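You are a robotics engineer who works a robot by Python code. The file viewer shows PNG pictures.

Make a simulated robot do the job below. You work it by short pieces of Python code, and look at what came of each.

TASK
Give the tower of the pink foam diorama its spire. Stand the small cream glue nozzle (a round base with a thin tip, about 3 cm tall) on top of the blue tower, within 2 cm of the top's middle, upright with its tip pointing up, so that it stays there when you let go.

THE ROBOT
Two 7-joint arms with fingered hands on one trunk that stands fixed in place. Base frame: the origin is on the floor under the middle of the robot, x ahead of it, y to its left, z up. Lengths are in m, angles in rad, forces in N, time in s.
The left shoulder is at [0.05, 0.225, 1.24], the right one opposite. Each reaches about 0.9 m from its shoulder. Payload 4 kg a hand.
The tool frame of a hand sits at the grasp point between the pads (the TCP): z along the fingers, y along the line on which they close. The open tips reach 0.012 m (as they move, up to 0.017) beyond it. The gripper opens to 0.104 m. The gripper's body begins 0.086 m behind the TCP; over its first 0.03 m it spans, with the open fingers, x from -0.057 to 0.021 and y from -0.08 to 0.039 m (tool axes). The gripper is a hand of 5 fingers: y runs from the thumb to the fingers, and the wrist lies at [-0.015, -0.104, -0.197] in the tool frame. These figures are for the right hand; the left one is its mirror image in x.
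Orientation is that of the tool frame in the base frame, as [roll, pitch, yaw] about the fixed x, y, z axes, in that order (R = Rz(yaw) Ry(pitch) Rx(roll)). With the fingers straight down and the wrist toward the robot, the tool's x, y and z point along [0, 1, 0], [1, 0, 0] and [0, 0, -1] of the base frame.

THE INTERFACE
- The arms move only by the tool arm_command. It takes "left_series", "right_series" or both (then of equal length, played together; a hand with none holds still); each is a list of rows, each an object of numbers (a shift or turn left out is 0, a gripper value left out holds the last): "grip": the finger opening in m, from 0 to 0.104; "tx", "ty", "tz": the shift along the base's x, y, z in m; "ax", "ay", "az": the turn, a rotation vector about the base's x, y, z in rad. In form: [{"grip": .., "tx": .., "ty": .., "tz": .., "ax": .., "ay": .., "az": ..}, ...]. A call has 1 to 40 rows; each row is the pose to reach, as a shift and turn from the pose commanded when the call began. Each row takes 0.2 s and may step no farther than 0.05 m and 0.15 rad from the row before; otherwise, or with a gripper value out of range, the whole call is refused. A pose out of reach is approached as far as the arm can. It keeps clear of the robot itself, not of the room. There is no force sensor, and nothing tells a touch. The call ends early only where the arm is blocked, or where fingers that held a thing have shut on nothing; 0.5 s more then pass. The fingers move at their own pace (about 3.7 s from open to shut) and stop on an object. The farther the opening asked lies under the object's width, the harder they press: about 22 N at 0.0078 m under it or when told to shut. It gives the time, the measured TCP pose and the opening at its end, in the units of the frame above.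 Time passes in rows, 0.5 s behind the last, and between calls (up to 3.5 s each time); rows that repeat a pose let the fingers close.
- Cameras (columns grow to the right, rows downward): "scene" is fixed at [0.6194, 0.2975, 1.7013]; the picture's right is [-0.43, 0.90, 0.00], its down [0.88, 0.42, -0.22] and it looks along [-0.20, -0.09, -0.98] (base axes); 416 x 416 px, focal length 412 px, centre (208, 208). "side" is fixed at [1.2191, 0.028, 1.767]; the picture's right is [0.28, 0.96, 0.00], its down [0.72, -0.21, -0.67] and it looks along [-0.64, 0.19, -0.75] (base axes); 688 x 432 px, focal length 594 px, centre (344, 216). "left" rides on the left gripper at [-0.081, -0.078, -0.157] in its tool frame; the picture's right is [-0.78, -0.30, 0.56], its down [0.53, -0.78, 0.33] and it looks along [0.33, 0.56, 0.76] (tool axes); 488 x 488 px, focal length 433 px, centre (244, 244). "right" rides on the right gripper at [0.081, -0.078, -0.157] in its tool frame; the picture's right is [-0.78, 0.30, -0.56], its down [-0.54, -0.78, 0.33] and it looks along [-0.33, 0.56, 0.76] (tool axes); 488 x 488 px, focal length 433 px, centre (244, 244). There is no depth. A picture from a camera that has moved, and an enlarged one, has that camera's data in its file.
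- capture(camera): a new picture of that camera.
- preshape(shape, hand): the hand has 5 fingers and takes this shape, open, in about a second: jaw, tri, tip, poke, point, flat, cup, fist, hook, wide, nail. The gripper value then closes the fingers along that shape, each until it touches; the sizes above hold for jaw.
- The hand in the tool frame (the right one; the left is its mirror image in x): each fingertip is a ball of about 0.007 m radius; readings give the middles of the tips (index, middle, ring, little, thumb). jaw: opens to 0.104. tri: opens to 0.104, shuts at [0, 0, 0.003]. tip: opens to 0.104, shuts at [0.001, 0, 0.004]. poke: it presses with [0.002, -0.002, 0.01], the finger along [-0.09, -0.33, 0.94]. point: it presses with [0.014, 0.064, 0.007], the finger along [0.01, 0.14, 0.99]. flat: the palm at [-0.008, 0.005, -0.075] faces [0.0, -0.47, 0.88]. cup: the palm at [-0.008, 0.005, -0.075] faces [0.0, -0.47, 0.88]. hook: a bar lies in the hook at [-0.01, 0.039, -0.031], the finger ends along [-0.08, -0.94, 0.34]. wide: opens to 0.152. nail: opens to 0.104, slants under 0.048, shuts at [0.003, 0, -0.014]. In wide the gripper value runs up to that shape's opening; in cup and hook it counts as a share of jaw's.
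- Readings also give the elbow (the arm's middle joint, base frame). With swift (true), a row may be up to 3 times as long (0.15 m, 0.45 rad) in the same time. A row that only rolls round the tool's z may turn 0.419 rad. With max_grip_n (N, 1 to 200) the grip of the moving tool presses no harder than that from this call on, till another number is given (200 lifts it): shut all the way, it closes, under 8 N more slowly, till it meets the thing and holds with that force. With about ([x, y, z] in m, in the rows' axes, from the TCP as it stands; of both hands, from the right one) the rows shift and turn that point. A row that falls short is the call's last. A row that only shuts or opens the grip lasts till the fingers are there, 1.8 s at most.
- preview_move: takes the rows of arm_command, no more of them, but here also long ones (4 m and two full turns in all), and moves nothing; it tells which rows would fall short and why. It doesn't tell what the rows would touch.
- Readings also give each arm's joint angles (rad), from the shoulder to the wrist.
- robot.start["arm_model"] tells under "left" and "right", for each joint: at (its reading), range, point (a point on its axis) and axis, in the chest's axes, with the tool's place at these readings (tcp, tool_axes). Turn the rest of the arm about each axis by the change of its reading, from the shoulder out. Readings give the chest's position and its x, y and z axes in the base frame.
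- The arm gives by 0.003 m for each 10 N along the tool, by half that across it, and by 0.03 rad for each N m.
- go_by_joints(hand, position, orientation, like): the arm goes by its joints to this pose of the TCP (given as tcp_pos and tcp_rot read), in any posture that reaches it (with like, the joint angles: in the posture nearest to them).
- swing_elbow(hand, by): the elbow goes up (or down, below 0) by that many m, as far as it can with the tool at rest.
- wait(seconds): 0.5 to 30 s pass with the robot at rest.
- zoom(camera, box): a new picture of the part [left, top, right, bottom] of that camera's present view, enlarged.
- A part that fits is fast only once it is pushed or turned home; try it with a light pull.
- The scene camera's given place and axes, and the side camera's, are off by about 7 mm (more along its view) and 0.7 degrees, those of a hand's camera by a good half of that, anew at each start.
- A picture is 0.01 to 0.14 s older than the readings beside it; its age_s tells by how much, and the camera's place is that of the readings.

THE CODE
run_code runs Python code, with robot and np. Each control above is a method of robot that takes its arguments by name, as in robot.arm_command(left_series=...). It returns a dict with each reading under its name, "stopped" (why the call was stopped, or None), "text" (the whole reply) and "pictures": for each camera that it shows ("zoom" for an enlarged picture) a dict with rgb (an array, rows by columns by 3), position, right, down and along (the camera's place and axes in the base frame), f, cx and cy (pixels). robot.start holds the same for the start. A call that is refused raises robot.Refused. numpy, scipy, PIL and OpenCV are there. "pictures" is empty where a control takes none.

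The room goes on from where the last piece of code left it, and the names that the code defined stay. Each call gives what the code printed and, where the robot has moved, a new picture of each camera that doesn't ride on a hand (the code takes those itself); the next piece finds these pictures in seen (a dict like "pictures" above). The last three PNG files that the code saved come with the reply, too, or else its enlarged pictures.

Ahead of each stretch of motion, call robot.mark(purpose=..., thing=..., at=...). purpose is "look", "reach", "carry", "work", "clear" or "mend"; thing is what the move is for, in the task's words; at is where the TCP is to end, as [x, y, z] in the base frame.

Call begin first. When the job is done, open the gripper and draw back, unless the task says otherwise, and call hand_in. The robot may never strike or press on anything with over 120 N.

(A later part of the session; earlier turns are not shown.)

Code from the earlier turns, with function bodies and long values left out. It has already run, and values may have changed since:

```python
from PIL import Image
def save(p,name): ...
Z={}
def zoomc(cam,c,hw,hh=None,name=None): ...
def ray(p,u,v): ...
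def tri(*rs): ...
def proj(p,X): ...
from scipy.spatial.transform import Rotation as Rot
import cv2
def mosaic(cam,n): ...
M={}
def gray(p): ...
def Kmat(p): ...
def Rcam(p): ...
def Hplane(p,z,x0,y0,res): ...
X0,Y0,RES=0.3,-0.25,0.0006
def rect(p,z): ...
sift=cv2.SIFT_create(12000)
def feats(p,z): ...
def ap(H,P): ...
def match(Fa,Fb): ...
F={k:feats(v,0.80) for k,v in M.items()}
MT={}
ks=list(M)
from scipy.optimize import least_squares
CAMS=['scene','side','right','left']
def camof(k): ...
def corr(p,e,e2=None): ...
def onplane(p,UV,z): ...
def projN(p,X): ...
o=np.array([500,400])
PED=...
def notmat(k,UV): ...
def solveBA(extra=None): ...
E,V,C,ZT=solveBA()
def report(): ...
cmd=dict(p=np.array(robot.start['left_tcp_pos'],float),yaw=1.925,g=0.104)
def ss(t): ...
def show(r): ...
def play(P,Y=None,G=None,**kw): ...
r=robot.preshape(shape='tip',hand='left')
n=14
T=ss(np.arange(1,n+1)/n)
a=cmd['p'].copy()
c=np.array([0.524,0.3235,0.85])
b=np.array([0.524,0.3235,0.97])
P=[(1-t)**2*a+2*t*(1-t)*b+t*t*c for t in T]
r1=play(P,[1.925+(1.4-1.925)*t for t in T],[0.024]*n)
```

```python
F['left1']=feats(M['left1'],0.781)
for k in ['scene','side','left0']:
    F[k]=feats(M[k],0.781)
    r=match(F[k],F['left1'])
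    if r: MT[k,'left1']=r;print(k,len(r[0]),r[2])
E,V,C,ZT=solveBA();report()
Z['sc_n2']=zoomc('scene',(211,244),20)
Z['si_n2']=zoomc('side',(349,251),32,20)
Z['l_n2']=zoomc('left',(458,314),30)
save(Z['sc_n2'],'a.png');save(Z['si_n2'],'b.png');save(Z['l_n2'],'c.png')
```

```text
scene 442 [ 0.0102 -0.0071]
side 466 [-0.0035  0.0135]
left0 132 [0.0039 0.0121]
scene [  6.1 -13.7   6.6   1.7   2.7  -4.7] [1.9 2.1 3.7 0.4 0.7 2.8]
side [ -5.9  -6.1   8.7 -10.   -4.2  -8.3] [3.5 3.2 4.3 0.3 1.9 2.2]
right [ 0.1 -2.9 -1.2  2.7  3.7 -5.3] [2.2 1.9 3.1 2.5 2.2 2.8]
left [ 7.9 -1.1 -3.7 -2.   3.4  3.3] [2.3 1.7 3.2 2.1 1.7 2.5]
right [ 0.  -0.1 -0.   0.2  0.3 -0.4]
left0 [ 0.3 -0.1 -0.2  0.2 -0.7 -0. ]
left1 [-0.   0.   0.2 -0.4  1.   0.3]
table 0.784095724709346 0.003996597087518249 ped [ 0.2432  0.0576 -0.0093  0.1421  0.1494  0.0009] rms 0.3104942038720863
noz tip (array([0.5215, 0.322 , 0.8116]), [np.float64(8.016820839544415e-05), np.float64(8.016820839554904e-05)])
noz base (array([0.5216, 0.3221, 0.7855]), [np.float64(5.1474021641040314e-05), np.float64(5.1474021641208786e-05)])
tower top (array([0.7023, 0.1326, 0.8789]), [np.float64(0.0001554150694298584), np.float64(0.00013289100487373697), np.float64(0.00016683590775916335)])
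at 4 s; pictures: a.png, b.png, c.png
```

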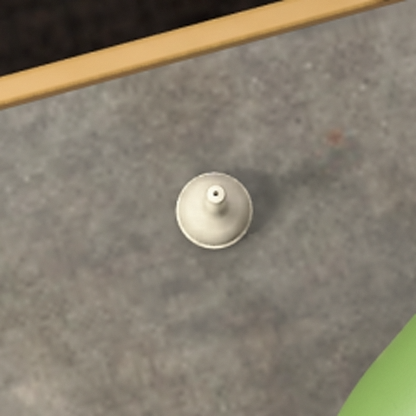

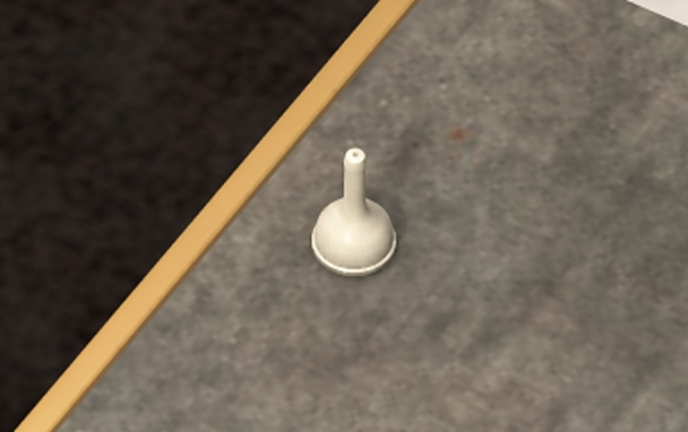

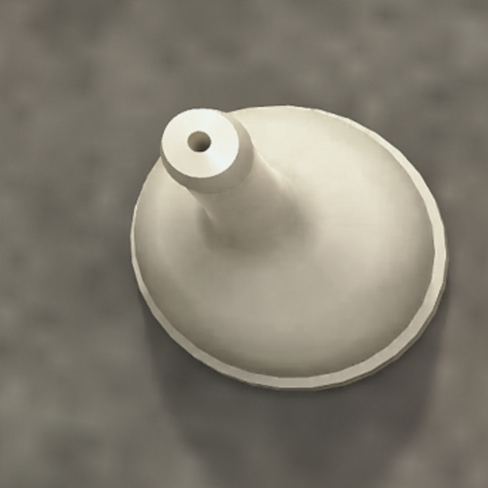

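```python
def noz():
    cs=corr(Z['sc_n2'],E['scene']);ci=corr(Z['si_n2'],E['side']);cl=corr(Z['l_n2'],E['left'],V['left1'])
    t=tri(ray(cs,215.7,193.7),ray(ci,355.5,155.5),ray(cl,199.5,142));b=tri(ray(cs,214.5,210.5),ray(ci,354.3,239),ray(cl,289,246.5))
    print('tip',t,'\nrim',b);return t[0],b[0]
NT,NB=noz()
def Tool(r,h='left'): return np.array(r[h+'_tcp_pos']),Rot.from_euler('xyz',r[h+'_tcp_rot']).as_matrix()
def overlay(p,r,cam='left',idx=(0,4),h='left'):
    q=corr(p,E[cam]);t,Rm=Tool(r,h);im=np.ascontiguousarray(p['rgb']).astype(np.uint8).copy()
    for i in idx:
        X=t+Rm@np.array(r[h+'_fingertips'][i]);u=proj(q,X);rad=0.007*q['f']/((X-q['position'])@q['along'])
        cv2.circle(im,tuple(int(round(v)) for v in u),int(rad),(255,0,0),1);print(i,u,rad)
    return im
Z['l_f1']=zoomc('left',(240,330),75)
Image.fromarray(overlay(Z['l_f1'],r1)).resize((976,976),Image.LANCZOS).save('a.png')
Image.fromarray(overlay(M['left0'],robot.start,idx=(0,1,2,4))[350:976,250:700]).resize((900,1252),Image.LANCZOS).save('b.png')
Image.fromarray(overlay(M['right'],robot.start,'right',(0,1,2,4),'right')[350:976,276:726]).resize((900,1252),Image.LANCZOS).save('c.png')
```

```text
tip (array([0.4856, 0.2478, 0.8098]), [np.float64(0.007604107728287275), np.float64(0.004058071242832422), np.float64(0.0037327723330200834)]) 
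rim (array([0.4854, 0.2478, 0.7836]), [np.float64(0.007717746802183324), np.float64(0.004020166204129233), np.float64(0.0038809642256709084)])
0 [201.5694 126.9561] 47.57793269337102
4 [275.3255 369.2987] 53.3816771716695
0 [414.3117 441.5248] 26.61228105378777
1 [369.1223 475.2463] 25.971273278106782
2 [313.5103 500.4722] 25.613656339651452
4 [541.8924 920.6805] 37.25640392161181
0 [525.4783 466.2121] 26.942766887748725
1 [571.3226 496.8969] 26.21288984123991
2 [628.9314 524.7538] 25.842768690435438
4 [384.2171 960.2547] 37.82135487754009
at 4 s; pictures: a.png, b.png, c.png
```

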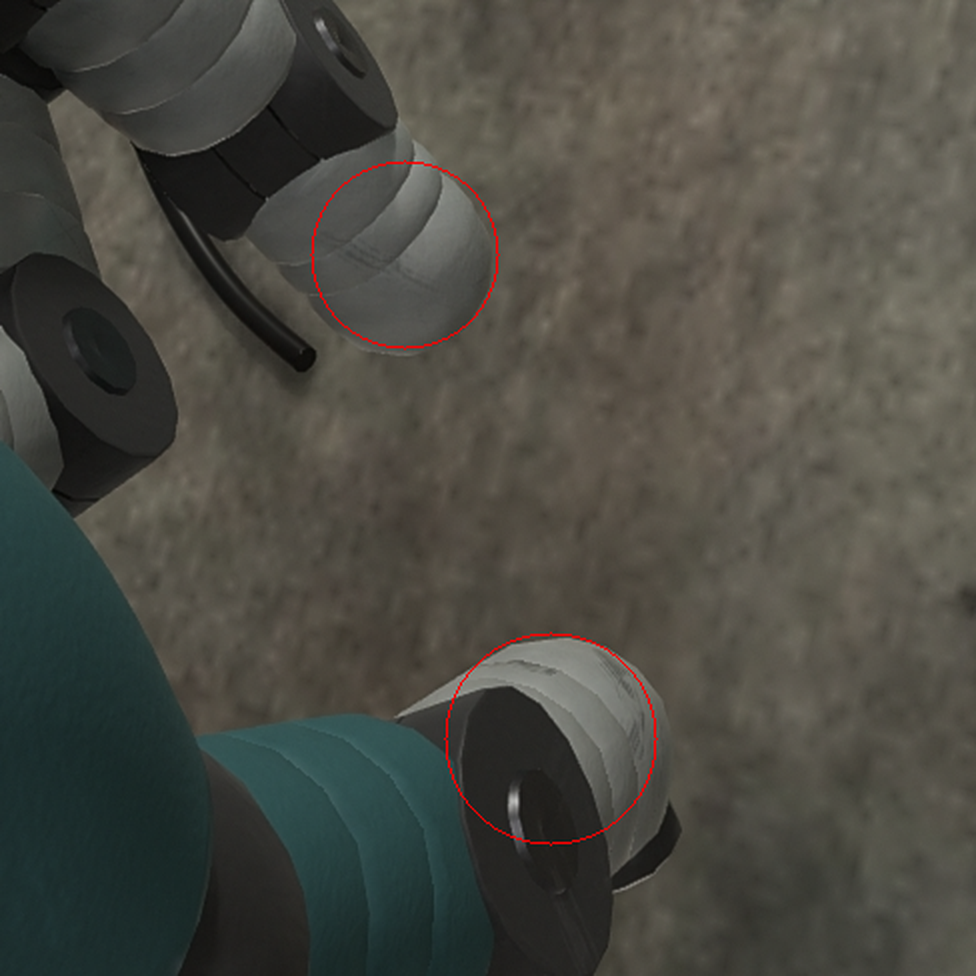

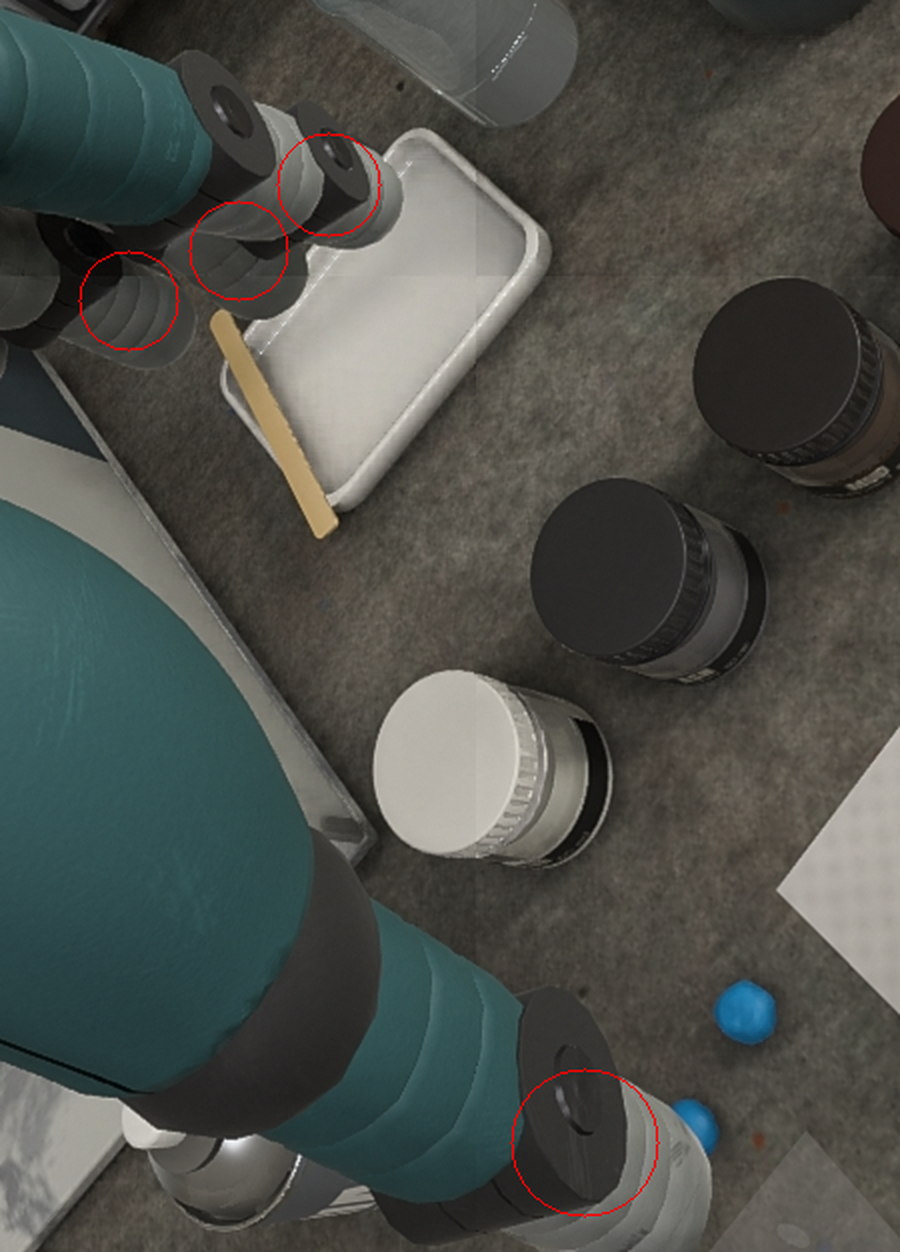

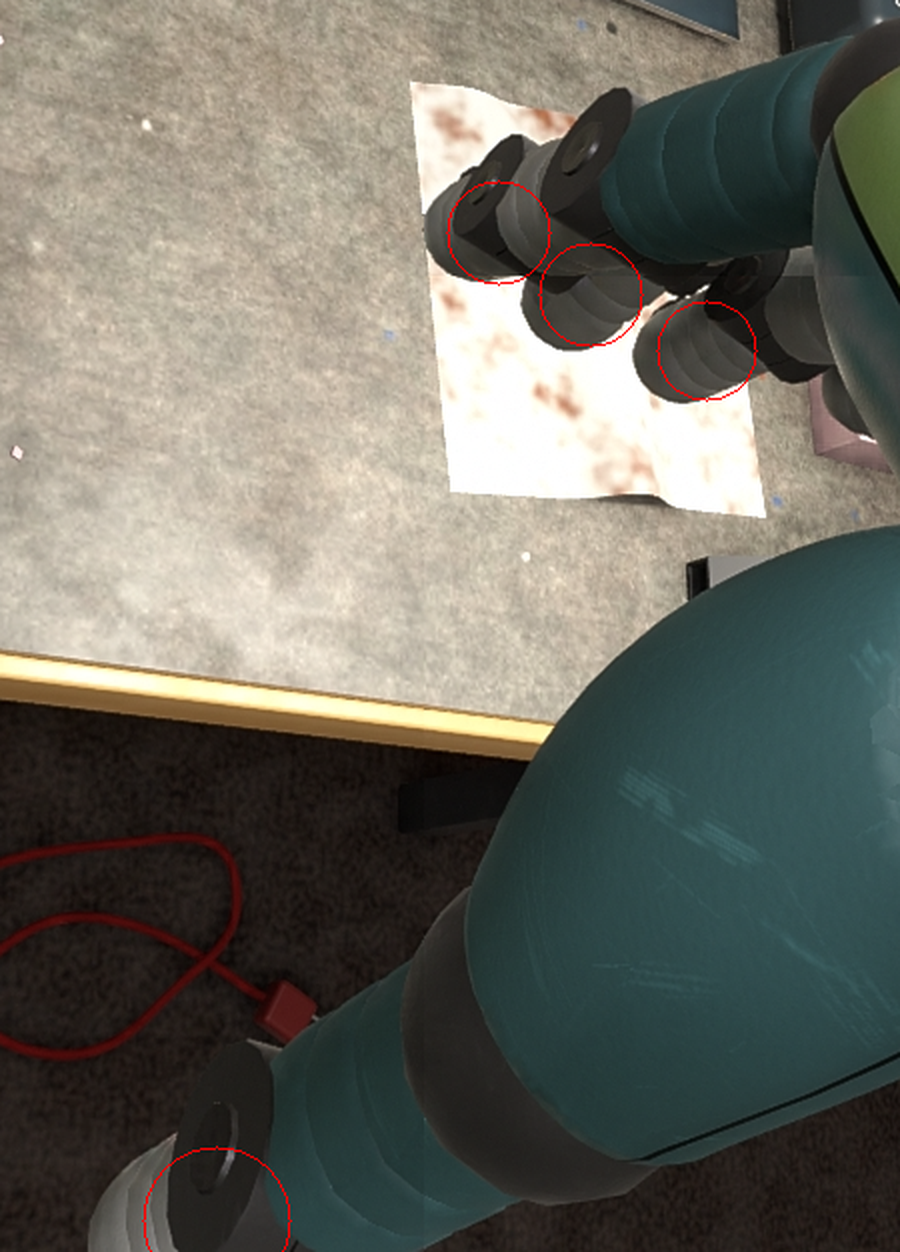

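```python
def meta(p): return {k:v for k,v in p.items() if k!='rgb'}
for k in ['sc_n','sc_n2','si_n','si_n2','l_n2','l_f1']: print(k,meta(Z[k]))
print(meta(M['left1']));print(meta(M['left0']))
for k,c,uv in [('sc_n2','scene',(214.5,210.5)),('si_n2','side',(354.3,239)),('l_n2','left',(289,246.5))]:
    print(k,onplane(corr(Z[k],E[c]),np.array([uv]),ZT+0.0014))
print(onplane(C['left1'],np.array([(927,628.5)]),ZT+0.0014))
for p,r in [(M['left0'],robot.start),(M['left1'],r1),(Z['l_f1'],r1)]:
    t,Rm=Tool(r);print(Rm.T@(p['position']-t),Rm.T@p['along'],Rm.T@p['right'])
S2=mosaic('scene',4);D2=mosaic('side',4)
for a,b in [('scene',S2),('side',D2)]:
    r=match(F[a],feats(b,0.781));print(a,len(r[0]),r[2],np.median(r[1]-r[0],0))
save(S2,'a.png')
```

```text
sc_n {'position': array([0.6194, 0.2975, 1.7013]), 'right': array([-0.426 ,  0.9047,  0.    ]), 'down': array([ 0.8833,  0.4159, -0.2163]), 'along': array([-0.1957, -0.0922, -0.9763]), 'f': 4288.8, 'cx': -41.6, 'cy': -436.8, 'age_s': 0.058}
sc_n2 {'position': array([0.6194, 0.2975, 1.7013]), 'right': array([-0.426 ,  0.9047,  0.    ]), 'down': array([ 0.8833,  0.4159, -0.2163]), 'along': array([-0.1957, -0.0922, -0.9763]), 'f': 4288.8, 'cx': 176.8, 'cy': -166.4, 'age_s': 0.099}
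si_n {'position': array([1.2191, 0.028 , 1.767 ]), 'right': array([0.2799, 0.96  , 0.    ]), 'down': array([ 0.7154, -0.2086, -0.6668]), 'along': array([-0.6402,  0.1866, -0.7452]), 'f': 6379.6, 'cx': -161.2, 'cy': -224.8, 'age_s': 0.08}
si_n2 {'position': array([1.2191, 0.028 , 1.767 ]), 'right': array([0.2799, 0.96  , 0.    ]), 'down': array([ 0.7154, -0.2086, -0.6668]), 'along': array([-0.6402,  0.1866, -0.7452]), 'f': 6379.6, 'cx': 290.2, 'cy': -160.2, 'age_s': 0.054}
l_n2 {'position': array([0.4334, 0.2554, 1.0087]), 'right': array([-0.4264, -0.712 , -0.5578]), 'down': array([-0.6724,  0.662 , -0.3311]), 'along': array([ 0.605 ,  0.2339, -0.7611]), 'f': 3519.4, 'cx': -1496.5, 'cy': -325.3, 'age_s': 0.053}
l_f1 {'position': array([0.4334, 0.2554, 1.0087]), 'right': array([-0.4264, -0.712 , -0.5578]), 'down': array([-0.6724,  0.662 , -0.3311]), 'along': array([ 0.605 ,  0.2339, -0.7611]), 'f': 1407.8, 'cx': 257.0, 'cy': -35.8, 'age_s': 0.053}
{'position': array([0.4334, 0.2554, 1.0087]), 'right': array([-0.4265, -0.7123, -0.5574]), 'down': array([-0.6723,  0.662 , -0.3314]), 'along': array([ 0.6049,  0.2334, -0.7613]), 'f': 865.4, 'cx': 488.0, 'cy': 488.0, 'age_s': 0.047}
{'position': array([0.3857, 0.3699, 1.2644]), 'right': array([-0.0093, -0.8316, -0.5552]), 'down': array([-0.9139,  0.2324, -0.3329]), 'along': array([ 0.4059,  0.5043, -0.7622]), 'f': 865.4, 'cx': 488.0, 'cy': 488.0, 'age_s': 0.046}
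sc_n2 [[0.4891 0.2549 0.7855]]
si_n2 [[0.4839 0.2444 0.7855]]
l_n2 [[0.484  0.2441 0.7855]]
[[0.4838 0.244  0.7855]]
[-0.0811 -0.0793 -0.1564] [0.3314 0.5561 0.7622] [-0.7773 -0.2968  0.5546]
[-0.0804 -0.077  -0.1583] [0.3345 0.5566 0.7604] [-0.7753 -0.296   0.5579]
[-0.0804 -0.077  -0.1583] [0.335  0.5567 0.7602] [-0.775  -0.296   0.5583]
scene 8754 [0. 0.] [-0.0001  0.    ]
side 8994 [ 0. -0.] [ 0.0026 -0.0007]
at 4 s; pictures: a.png
```

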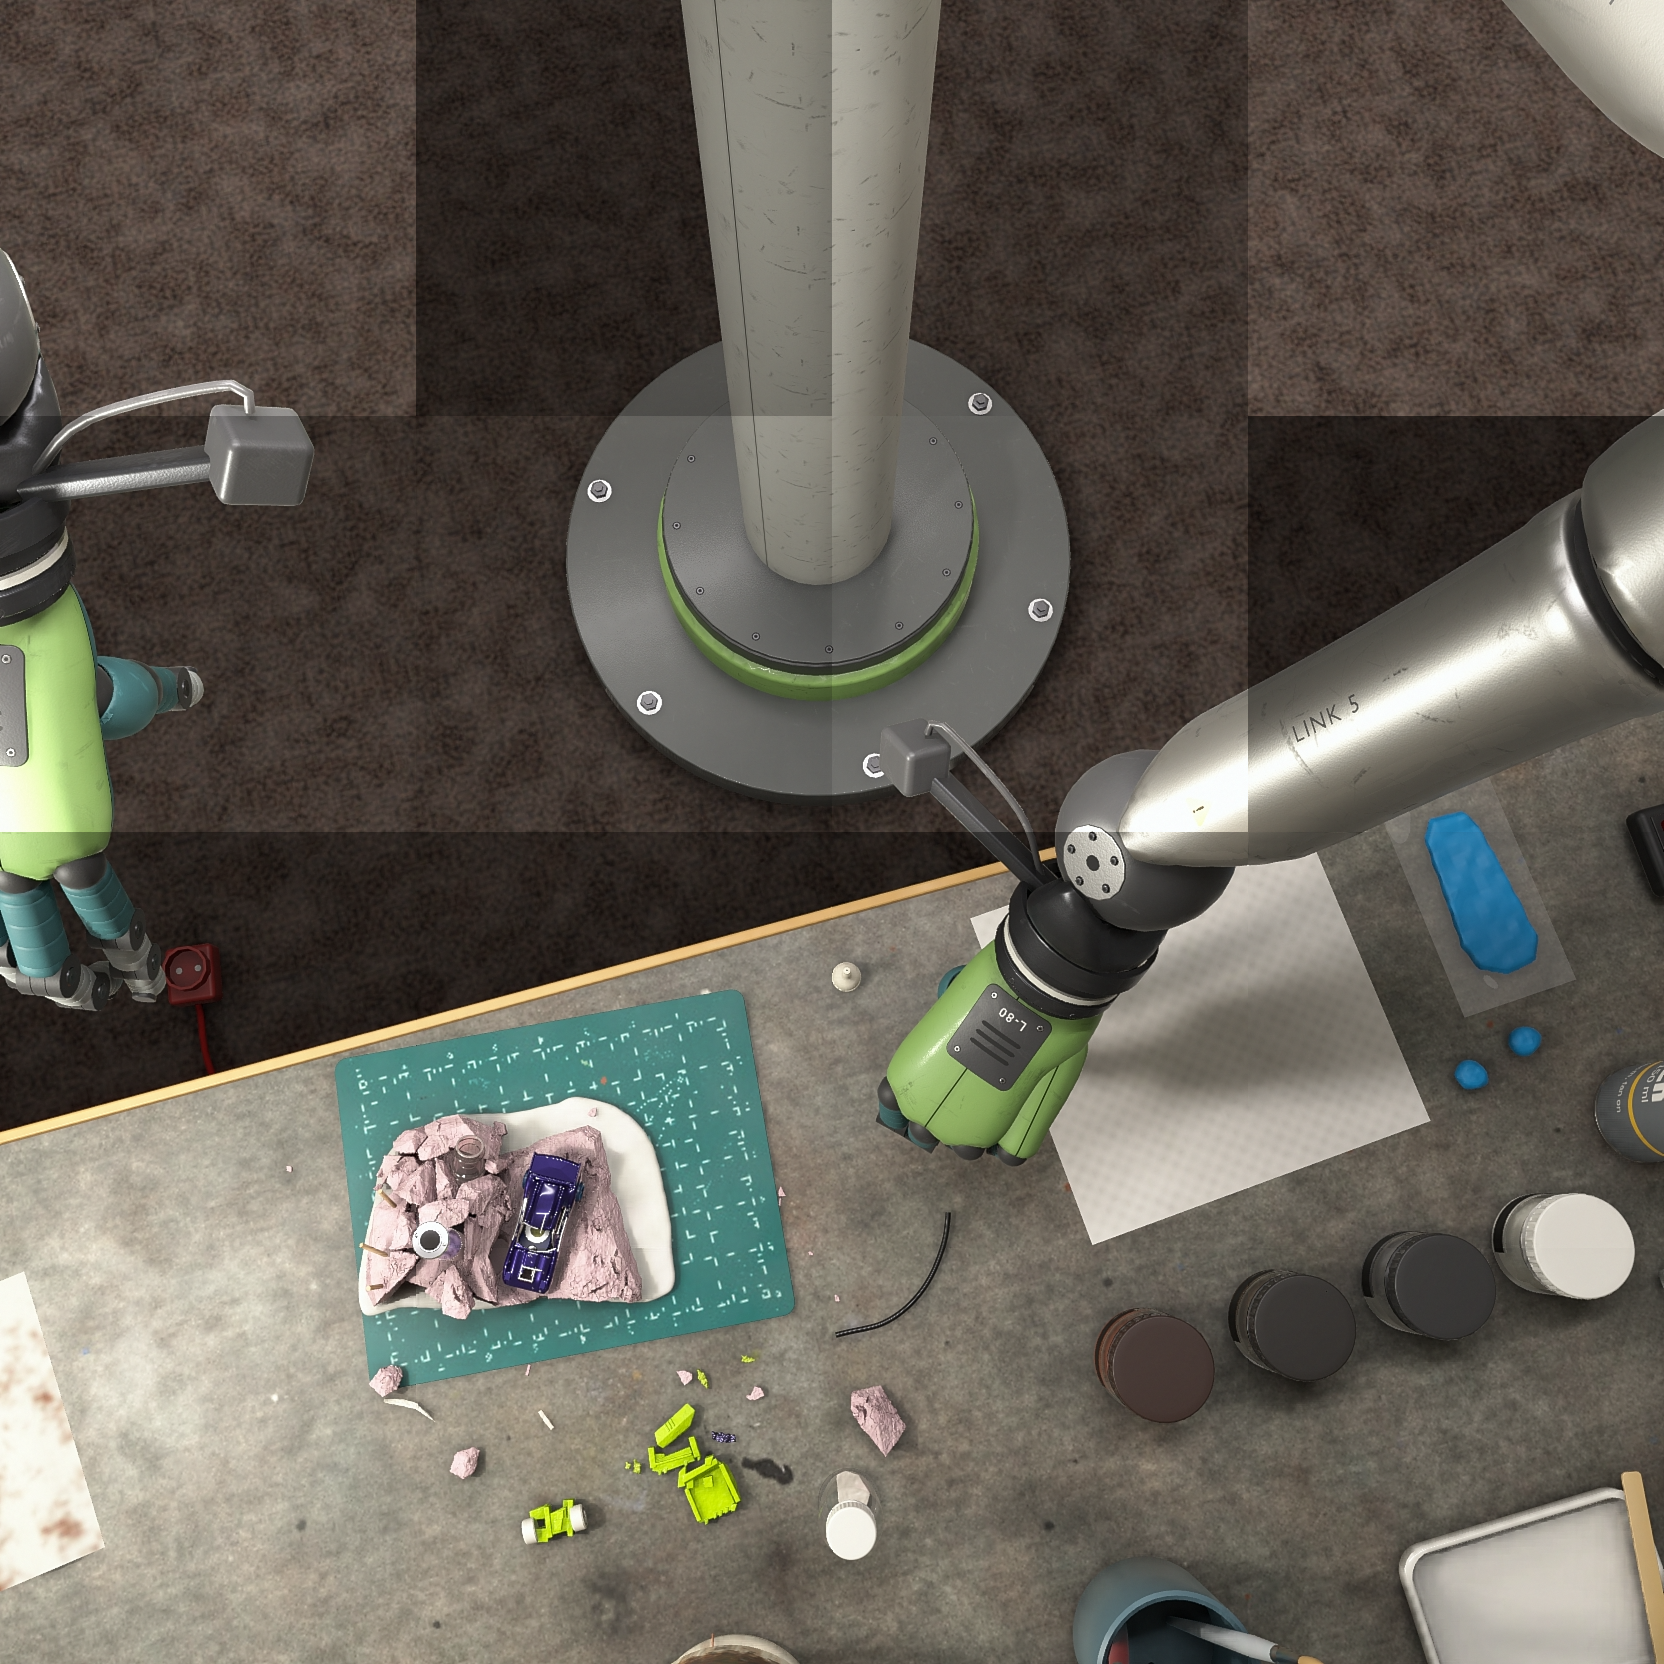

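```python
print(onplane(corr(Z['sc_n2'],E['scene']),np.array([(335,137.)]),ZT),onplane(corr(Z['si_n2'],E['side']),np.array([(457,134.)]),ZT),onplane(C['left1'],np.array([(894,775.)]),ZT))
def top(p,z,c,half=0.07,res=0.0003):
    n=int(2*half/res);H=Hplane(p,z,c[0]-half,c[1]-half,res);S=np.array([[1,0,-.5],[0,1,-.5],[0,0,1]])
    return cv2.warpPerspective(np.asarray(p['rgb']).astype(np.uint8),S@H,(n,n),flags=cv2.INTER_LINEAR|cv2.WARP_INVERSE_MAP)
L2=mosaic('left',2)
Image.fromarray(np.hstack([top(q,ZT,(0.5,0.25)) for q in [corr(S2,E['scene']),corr(D2,E['side']),corr(L2,E['left'],V['left1'])]])).save('a.png')
r=robot.capture(camera='scene');print(r['text'])
```

```text
[[0.4634 0.2714 0.7841]] [[0.4633 0.2714 0.7841]] [[0.4633 0.2716 0.7841]]
taken
at 4 s; pictures: a.png
```

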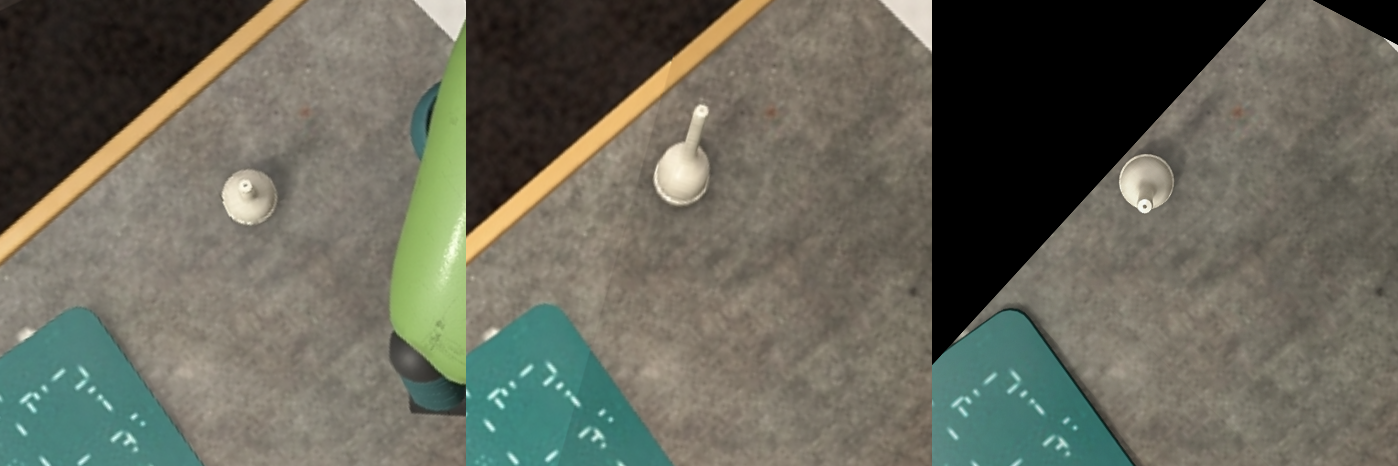

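```python
r2=robot.wait(seconds=0.5);show(r2)
S2=mosaic('scene',4);D2=mosaic('side',4);L2=mosaic('left',2)
Image.fromarray(np.hstack([top(q,ZT,(0.5,0.25)) for q in [corr(S2,E['scene']),corr(D2,E['side']),corr(L2,E['left'],V['left1'])]])).save('a.png')
save(L2,'b.png');print(meta(L2))
```

```text
{'stopped': None, 'time': 5.0, 'left_tcp_pos': [0.5228, 0.3216, 0.8505], 'left_tcp_rot': [-3.14, -0.002, 1.398], 'left_grip_width': 0.0234, 'left_shape': 'tip', 'left_fingertips': [[-0.0001, 0.0181, 0.0043], [0.0084, -0.005, -0.0466], [0.0248, -0.0065, -0.0563], [0.0372, -0.008, -0.0625], [-0.0001, -0.0202, 0.0026]], 'left_joint angles': [-1.161, 2.321, 0.316, 1.855, 0.216, -0.372, 1.951], 'left_elbow': [0.2827, 0.4773, 1.319]}
{'position': array([0.4334, 0.2554, 1.0088]), 'right': array([-0.4261, -0.7121, -0.558 ]), 'down': array([-0.6725,  0.6619, -0.3312]), 'along': array([ 0.605 ,  0.2341, -0.761 ]), 'f': 865.4, 'cx': 488.0, 'cy': 488.0, 'age_s': 0.029}
at 5 s; pictures: scene, side, a.png, b.png
```

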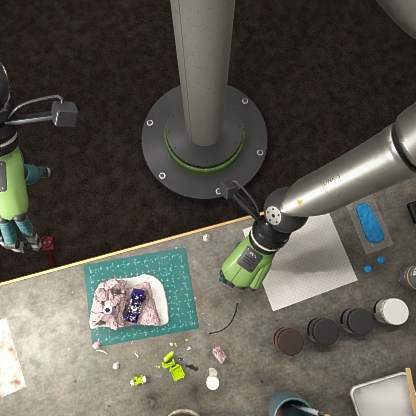

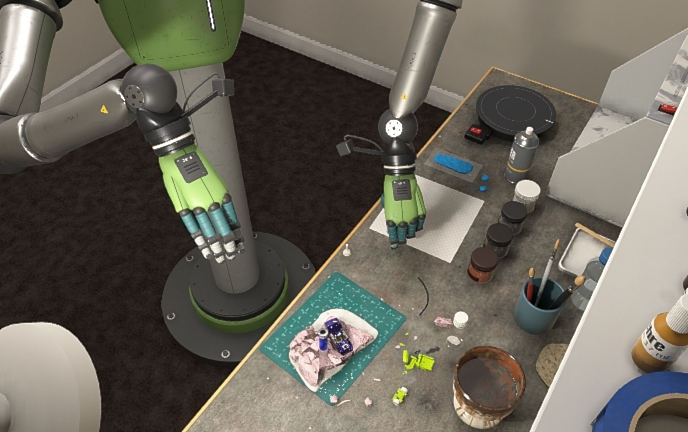

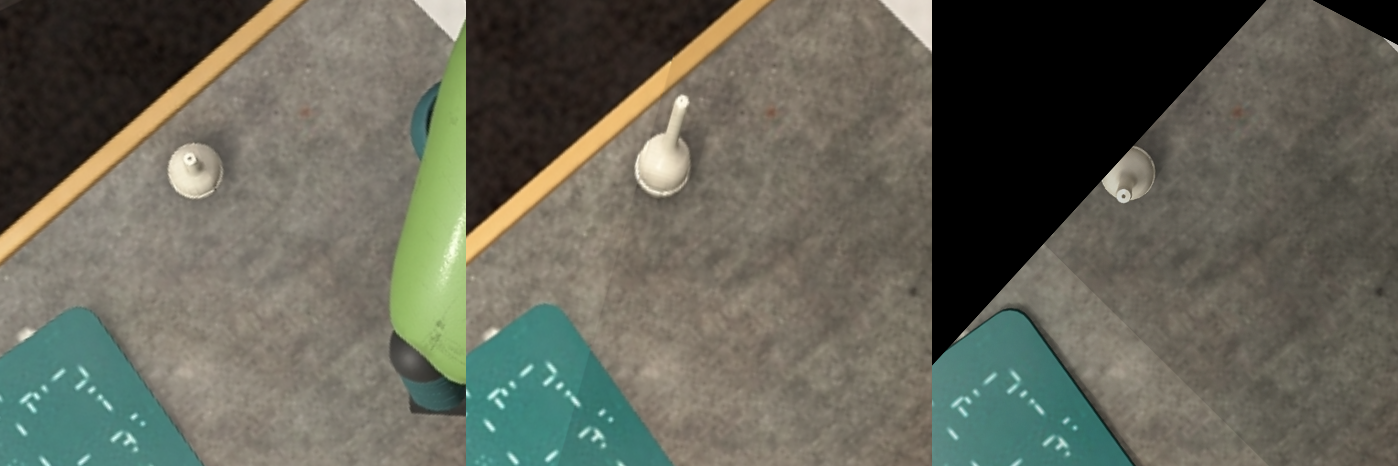

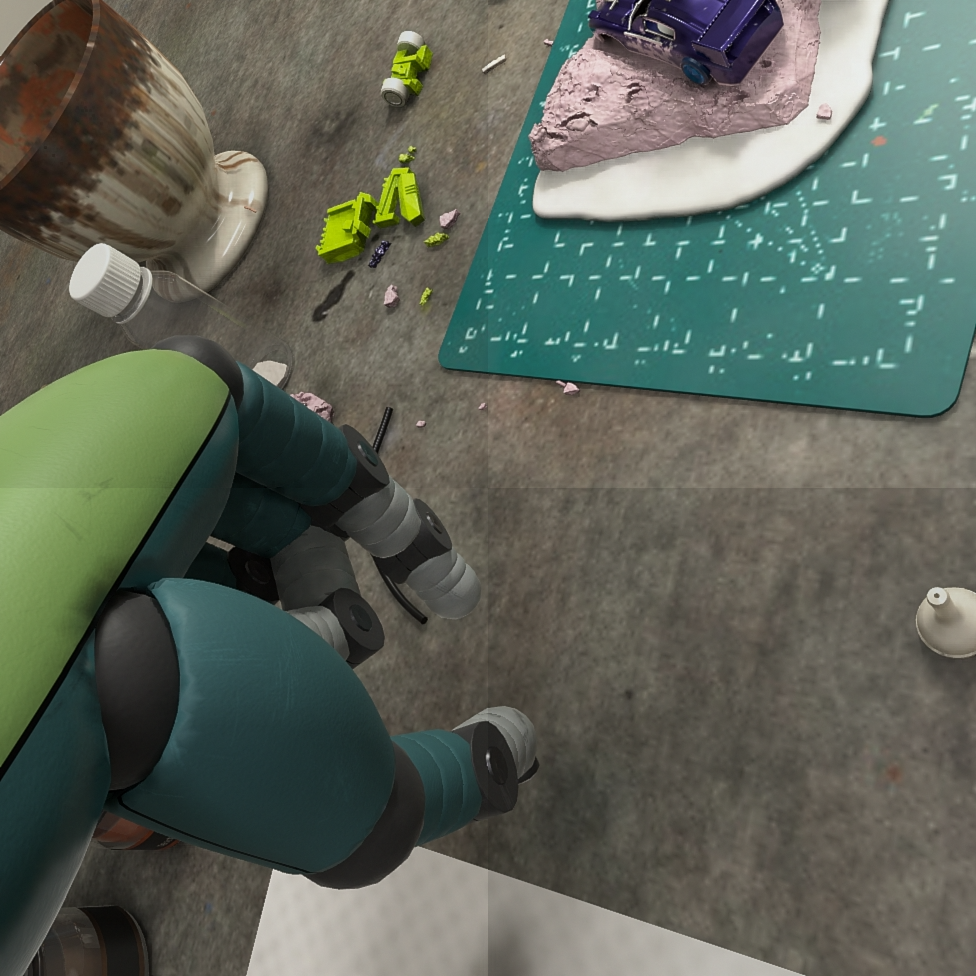

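```python
am=robot.start['arm_model']
MOUNT={}
for h,k in [('left','left0'),('right','right')]:
    t=np.array(am[h]['tcp'])+[0,0,1.24];Rm=np.array(am[h]['tool_axes']).T
    MOUNT[h]=(Rm.T@(M[k]['position']-t),Rm.T@Rcam(M[k]).T);print(h,MOUNT[h][0],MOUNT[h][1].T)
def toolcam(p,h='left'):
    Rm=Rcam(p).T@MOUNT[h][1].T;return p['position']-Rm@MOUNT[h][0],Rm
t,Rm=toolcam(L2);print(t,Rot.from_matrix(Rm).as_euler('xyz'))
Z['si_f1']=zoomc('side',(396,232),40,25)
Image.fromarray(overlay(Z['si_f1'],r2,'side')).resize((1376,864),Image.LANCZOS).save('a.png')
Z['si_p1']=zoomc('side',(402,190),24,15);Z['sc_p1']=zoomc('scene',(250,259),16)
Image.fromarray(np.hstack([Z['si_p1']['rgb'][:416],Z['sc_p1']['rgb']])).save('b.png')
Z['sc_n3']=zoomc('scene',(206,238),20);Z['si_n3']=zoomc('side',(346,250),32,20)
Image.fromarray(np.hstack([Z['si_n3']['rgb'][:416],Z['sc_n3']['rgb']])).save('c.png')
for yaw in [1.4,1.2]:
  for yaw2 in [1.1,0.9]:
    rows=[]
    for P,y in [([0.4814,0.2385,0.83],yaw),([0.4814,0.2385,0.805],yaw),([0.4814,0.2385,0.88],yaw),([0.702,0.133,0.94],yaw2),([0.702,0.133,0.90],yaw2)]:
        d=np.array(P)-cmd['p']
        rows.append(dict(tx=d[0],ty=d[1],tz=d[2],az=y-cmd['yaw']))
    r=robot.preview_move(left_series=rows)
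    print(yaw,yaw2,r['text'])
```

```text
left [-0.0798 -0.0782 -0.1565] [[-0.7767 -0.2976  0.5552]
 [ 0.5354 -0.7763  0.3328]
 [ 0.332   0.5557  0.7622]]
right [ 0.082  -0.0778 -0.1575] [[-0.7767  0.2949 -0.5566]
 [-0.5342 -0.7765  0.334 ]
 [-0.3337  0.5568  0.7607]]
[0.5243 0.3211 0.8526] [ 3.1414 -0.0034  1.3981]
0 [330.6929 355.4688] 30.631230074789165
4 [305.3207 222.0913] 30.018920797425128
1.4 1.1 left hand would fall short: row 1, 2, 3, 4, 5 (row 1: joint 1, 2 at its end (1 is at the shoulder); short by 0.036 m and 0.0 rad; another posture of the arm reaches the last pose)
left fingertips at the last pose, as now bent (base frame): [[0.718, 0.123, 0.896], [0.702, 0.141, 0.947], [0.707, 0.157, 0.956], [0.711, 0.168, 0.962], [0.684, 0.14, 0.897]]
1.4 0.9 left hand would fall short: row 1, 2, 3, 4, 5 (row 1: joint 1, 2 at its end (1 is at the shoulder); short by 0.036 m and 0.0 rad; another posture of the arm reaches the last pose)
left fingertips at the last pose, as now bent (base frame): [[0.716, 0.12, 0.896], [0.704, 0.141, 0.947], [0.712, 0.155, 0.956], [0.718, 0.165, 0.962], [0.686, 0.144, 0.897]]
1.2 1.1 left hand would fall short: row 1, 2, 4, 5 (row 1: joint 1, 2 at its end (1 is at the shoulder); short by 0.025 m and 0.052 rad; another posture of the arm reaches the last pose)
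left fingertips at the last pose, as now bent (base frame): [[0.718, 0.123, 0.896], [0.702, 0.141, 0.947], [0.707, 0.157, 0.956], [0.711, 0.168, 0.962], [0.684, 0.14, 0.897]]
1.2 0.9 left hand would fall short: row 1, 2, 4, 5 (row 1: joint 1, 2 at its end (1 is at the shoulder); short by 0.025 m and 0.052 rad; another posture of the arm reaches the last pose)
left fingertips at the last pose, as now bent (base frame): [[0.716, 0.12, 0.896], [0.704, 0.141, 0.947], [0.712, 0.155, 0.956], [0.718, 0.165, 0.962], [0.686, 0.144, 0.897]]
at 5 s; pictures: scene, side, a.png, b.png, c.png
```

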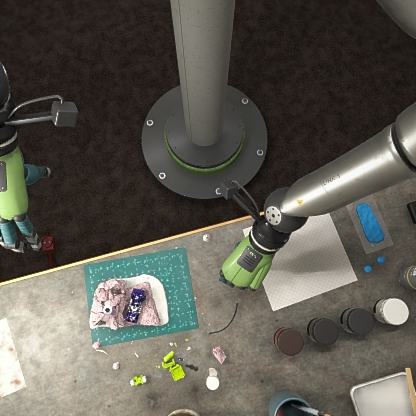

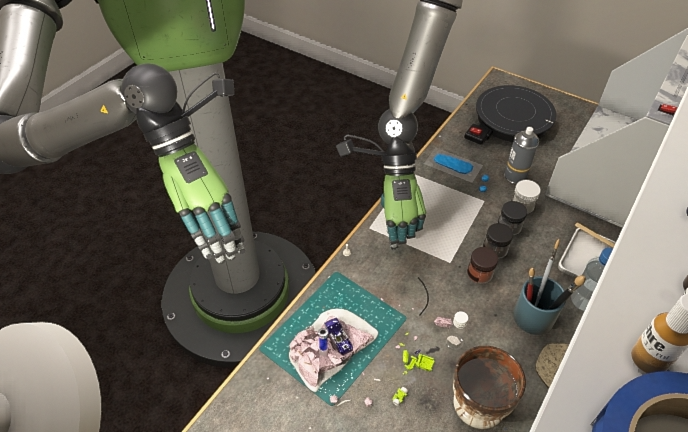

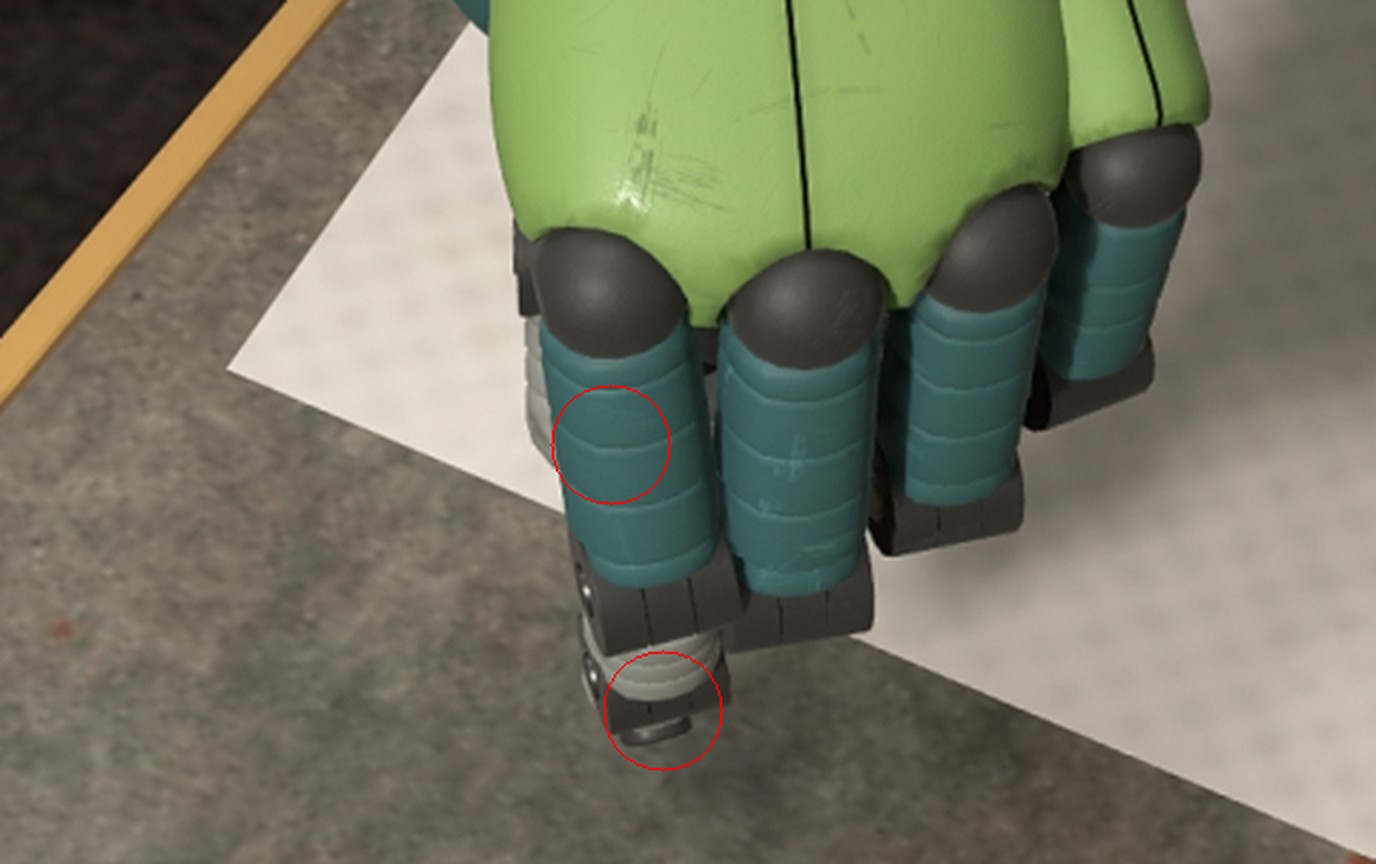

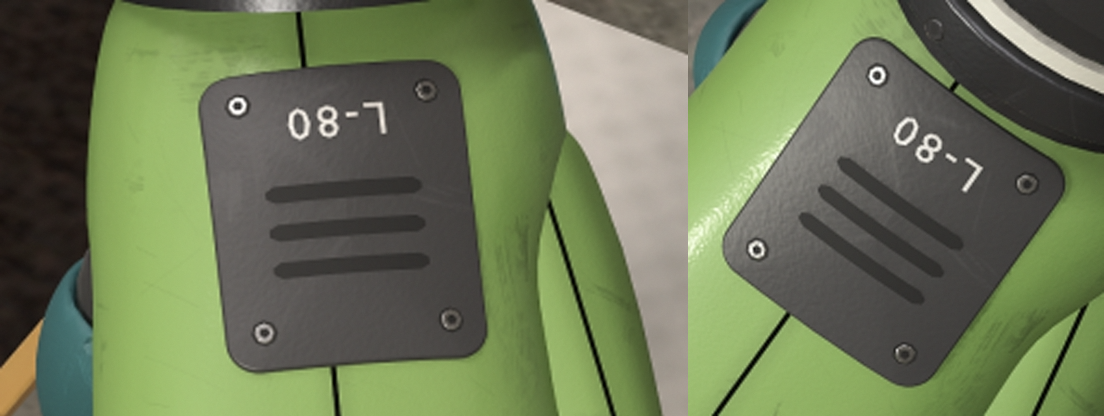

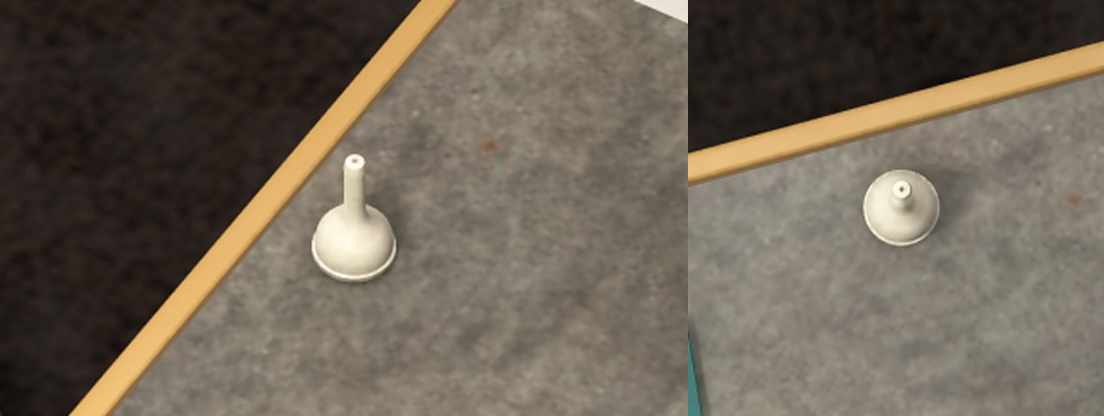

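```python
A=am['left'];q0=np.array(A['at']);PT=np.array(A['point'])+[0,0,1.24];AX=np.array(A['axis']);AX/=np.linalg.norm(AX,axis=1)[:,None];RG=np.array(A['range'])
TCP0=np.array(A['tcp'])+[0,0,1.24];RT0=np.array(A['tool_axes']).T
def fk(q):
    Rr=np.eye(3);t=np.zeros(3);pts=[]
    for i in range(7):
        pts.append(Rr@PT[i]+t)
        Ri=cv2.Rodrigues(AX[i]*(q[i]-q0[i]))[0];t=t+Rr@(PT[i]-Ri@PT[i]);Rr=Rr@Ri
    return Rr@TCP0+t,Rr@RT0,np.array(pts)
def Ryaw(y): return Rot.from_euler('xyz',[np.pi,0,y]).as_matrix()
def ik(P,Rg,qs,w=1e-3):
    def f(q):
        p,Rm,_=fk(q);return np.r_[p-P,0.3*cv2.Rodrigues(Rm@Rg.T)[0].ravel(),w*(q-qs)]
    s=least_squares(f,np.clip(qs,RG[:,0]+.06,RG[:,1]-.06),bounds=(RG[:,0]+.05,RG[:,1]-.05),max_nfev=60)
    return s.x,np.linalg.norm(s.fun[:6])
qn=np.array(r2['left_joint angles']);print(fk(qn)[0],fk(qn)[2])
def evalpath(qa,qb):
    Ps=[];tilt=[]
    for t in np.linspace(0,1,21):
        p,Rm,_=fk(qa+(qb-qa)*t);Ps.append(p);tilt.append(np.arccos(np.clip(-Rm[2,2],-1,1)))
    Ps=np.array(Ps);a,b=Ps[0],Ps[-1];s=np.clip((Ps-a)@(b-a)/((b-a)@(b-a)),0,1)
    return np.linalg.norm(Ps-a-np.outer(s,b-a),axis=1).max(),Ps[:,2].min(),max(tilt),Ps
rng=np.random.default_rng(1);sol=[]
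for yaw in [1.0,1.4]:
    for i in range(60):
        qs=rng.uniform(RG[:,0],RG[:,1]);qs[0]=rng.uniform(0,2);qs[1]=rng.uniform(0,1.4)
        q,e=ik(np.array([0.4814,0.2385,0.87]),Ryaw(yaw),qs)
        if e<1e-3:
            d,zm,tl,Ps=evalpath(qn,q);sol.append((d,zm,tl,yaw,q,Ps[10],fk(q)[2][3]))
sol.sort(key=lambda s:s[0])
for s in sol[:25]: print(np.round(s[:4],3),np.round(s[4],2),np.round(s[5],2),np.round(s[6],2))
```

```text
[0.5244 0.3227 0.8504] [[0.05   0.155  1.24  ]
 [0.05   0.225  1.24  ]
 [0.1157 0.3018 1.2686]
 [0.2807 0.4768 1.3194]
 [0.3369 0.4465 1.233 ]
 [0.4241 0.3549 1.0476]
 [0.4567 0.3493 1.0038]]
[0.109 0.85  1.367 1.4  ] [ 0.21  0.76 -0.42  2.09 -2.64  1.28 -2.64] [0.47 0.36 0.92] [0.12 0.46 0.99]
[0.11  0.85  1.359 1.4  ] [ 0.22  0.78 -0.45  2.09 -2.63  1.27 -2.61] [0.47 0.36 0.92] [0.12 0.47 1.  ]
[0.114 0.85  0.321 1.   ] [ 0.14  0.55 -0.14  2.   -2.39  1.36  2.95] [0.43 0.35 0.91] [0.11 0.41 0.95]
[0.114 0.85  0.321 1.   ] [ 0.14  0.55 -0.14  2.   -2.39  1.36  2.95] [0.43 0.35 0.91] [0.11 0.41 0.95]
[0.114 0.85  0.321 1.   ] [ 0.14  0.55 -0.14  2.   -2.39  1.36  2.95] [0.43 0.35 0.91] [0.11 0.41 0.95]
[0.114 0.85  0.321 1.   ] [ 0.14  0.55 -0.14  2.   -2.39  1.36  2.95] [0.43 0.35 0.91] [0.11 0.41 0.95]
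[0.114 0.85  0.326 1.   ] [ 0.13  0.5  -0.09  2.   -2.42  1.4   2.91] [0.43 0.35 0.91] [0.11 0.39 0.94]
[0.116 0.85  1.328 1.4  ] [ 0.31  0.89 -0.6   2.09 -2.6   1.2  -2.49] [0.47 0.37 0.92] [0.14 0.49 1.03]
[0.118 0.85  0.353 1.   ] [ 0.13  0.22  0.1   2.   -2.57  1.58  2.68] [0.43 0.36 0.92] [0.11 0.3  0.9 ]
[0.122 0.85  0.37  1.   ] [ 0.15  0.1   0.19  2.   -2.65  1.65  2.56] [0.44 0.36 0.92] [0.12 0.26 0.9 ]
[0.122 0.85  0.372 1.   ] [ 0.15  0.09  0.19  2.   -2.66  1.65  2.55] [0.44 0.37 0.92] [0.12 0.26 0.9 ]
[0.129 0.85  0.401 1.   ] [ 0.18 -0.04  0.29  2.   -2.75  1.71  2.42] [0.45 0.38 0.93] [0.13 0.22 0.9 ]
[0.145 0.85  1.43  1.   ] [ 0.41  1.01 -0.69  2.   -2.23  0.97 -2.95] [0.5  0.39 0.95] [0.14 0.51 1.07]
[0.145 0.85  1.43  1.   ] [ 0.41  1.01 -0.69  2.   -2.23  0.97 -2.95] [0.5  0.39 0.95] [0.14 0.51 1.07]
[0.161 0.85  1.266 1.4  ] [ 0.87  1.11 -1.32  2.09 -2.57  0.99 -2.12] [0.46 0.42 0.92] [0.19 0.53 1.13]
[0.162 0.85  1.416 1.   ] [ 0.59  1.09 -0.94  2.   -2.22  0.87 -2.85] [0.5  0.41 0.95] [0.16 0.53 1.1 ]
[0.167 0.85  1.414 1.   ] [ 0.65  1.11 -1.    2.   -2.22  0.84 -2.83] [0.5  0.42 0.95] [0.16 0.53 1.11]
[0.184 0.85  1.413 1.   ] [ 0.84  1.15 -1.24  2.   -2.22  0.77 -2.75] [0.49 0.44 0.95] [0.17 0.54 1.14]
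[0.185 0.85  1.413 1.   ] [ 0.85  1.15 -1.25  2.   -2.22  0.76 -2.74] [0.49 0.44 0.95] [0.17 0.54 1.14]
[0.192 0.85  1.414 1.   ] [ 0.93  1.16 -1.35  2.   -2.22  0.74 -2.71] [0.49 0.44 0.95] [0.18 0.54 1.15]
[0.201 0.85  1.28  1.4  ] [ 1.43  1.09 -1.97  2.09 -2.6   0.85 -1.84] [0.45 0.44 0.9 ] [0.22 0.53 1.21]
[0.203 0.85  1.282 1.4  ] [ 1.45  1.09 -1.99  2.09 -2.6   0.85 -1.83] [0.45 0.44 0.9 ] [0.23 0.53 1.21]
[0.203 0.85  1.282 1.4  ] [ 1.45  1.09 -2.    2.09 -2.6   0.85 -1.83] [0.45 0.44 0.9 ] [0.23 0.53 1.21]
[0.211 0.848 1.291 1.4  ] [ 1.57  1.05 -2.15  2.09 -2.62  0.81 -1.75] [0.44 0.44 0.89] [0.24 0.52 1.23]
[0.221 0.843 1.315 1.4  ] [ 1.77  0.96 -2.41  2.09 -2.68  0.74 -1.56] [0.44 0.43 0.87] [0.26 0.5  1.27]
at 5 s; pictures: none, as the robot has not moved
```

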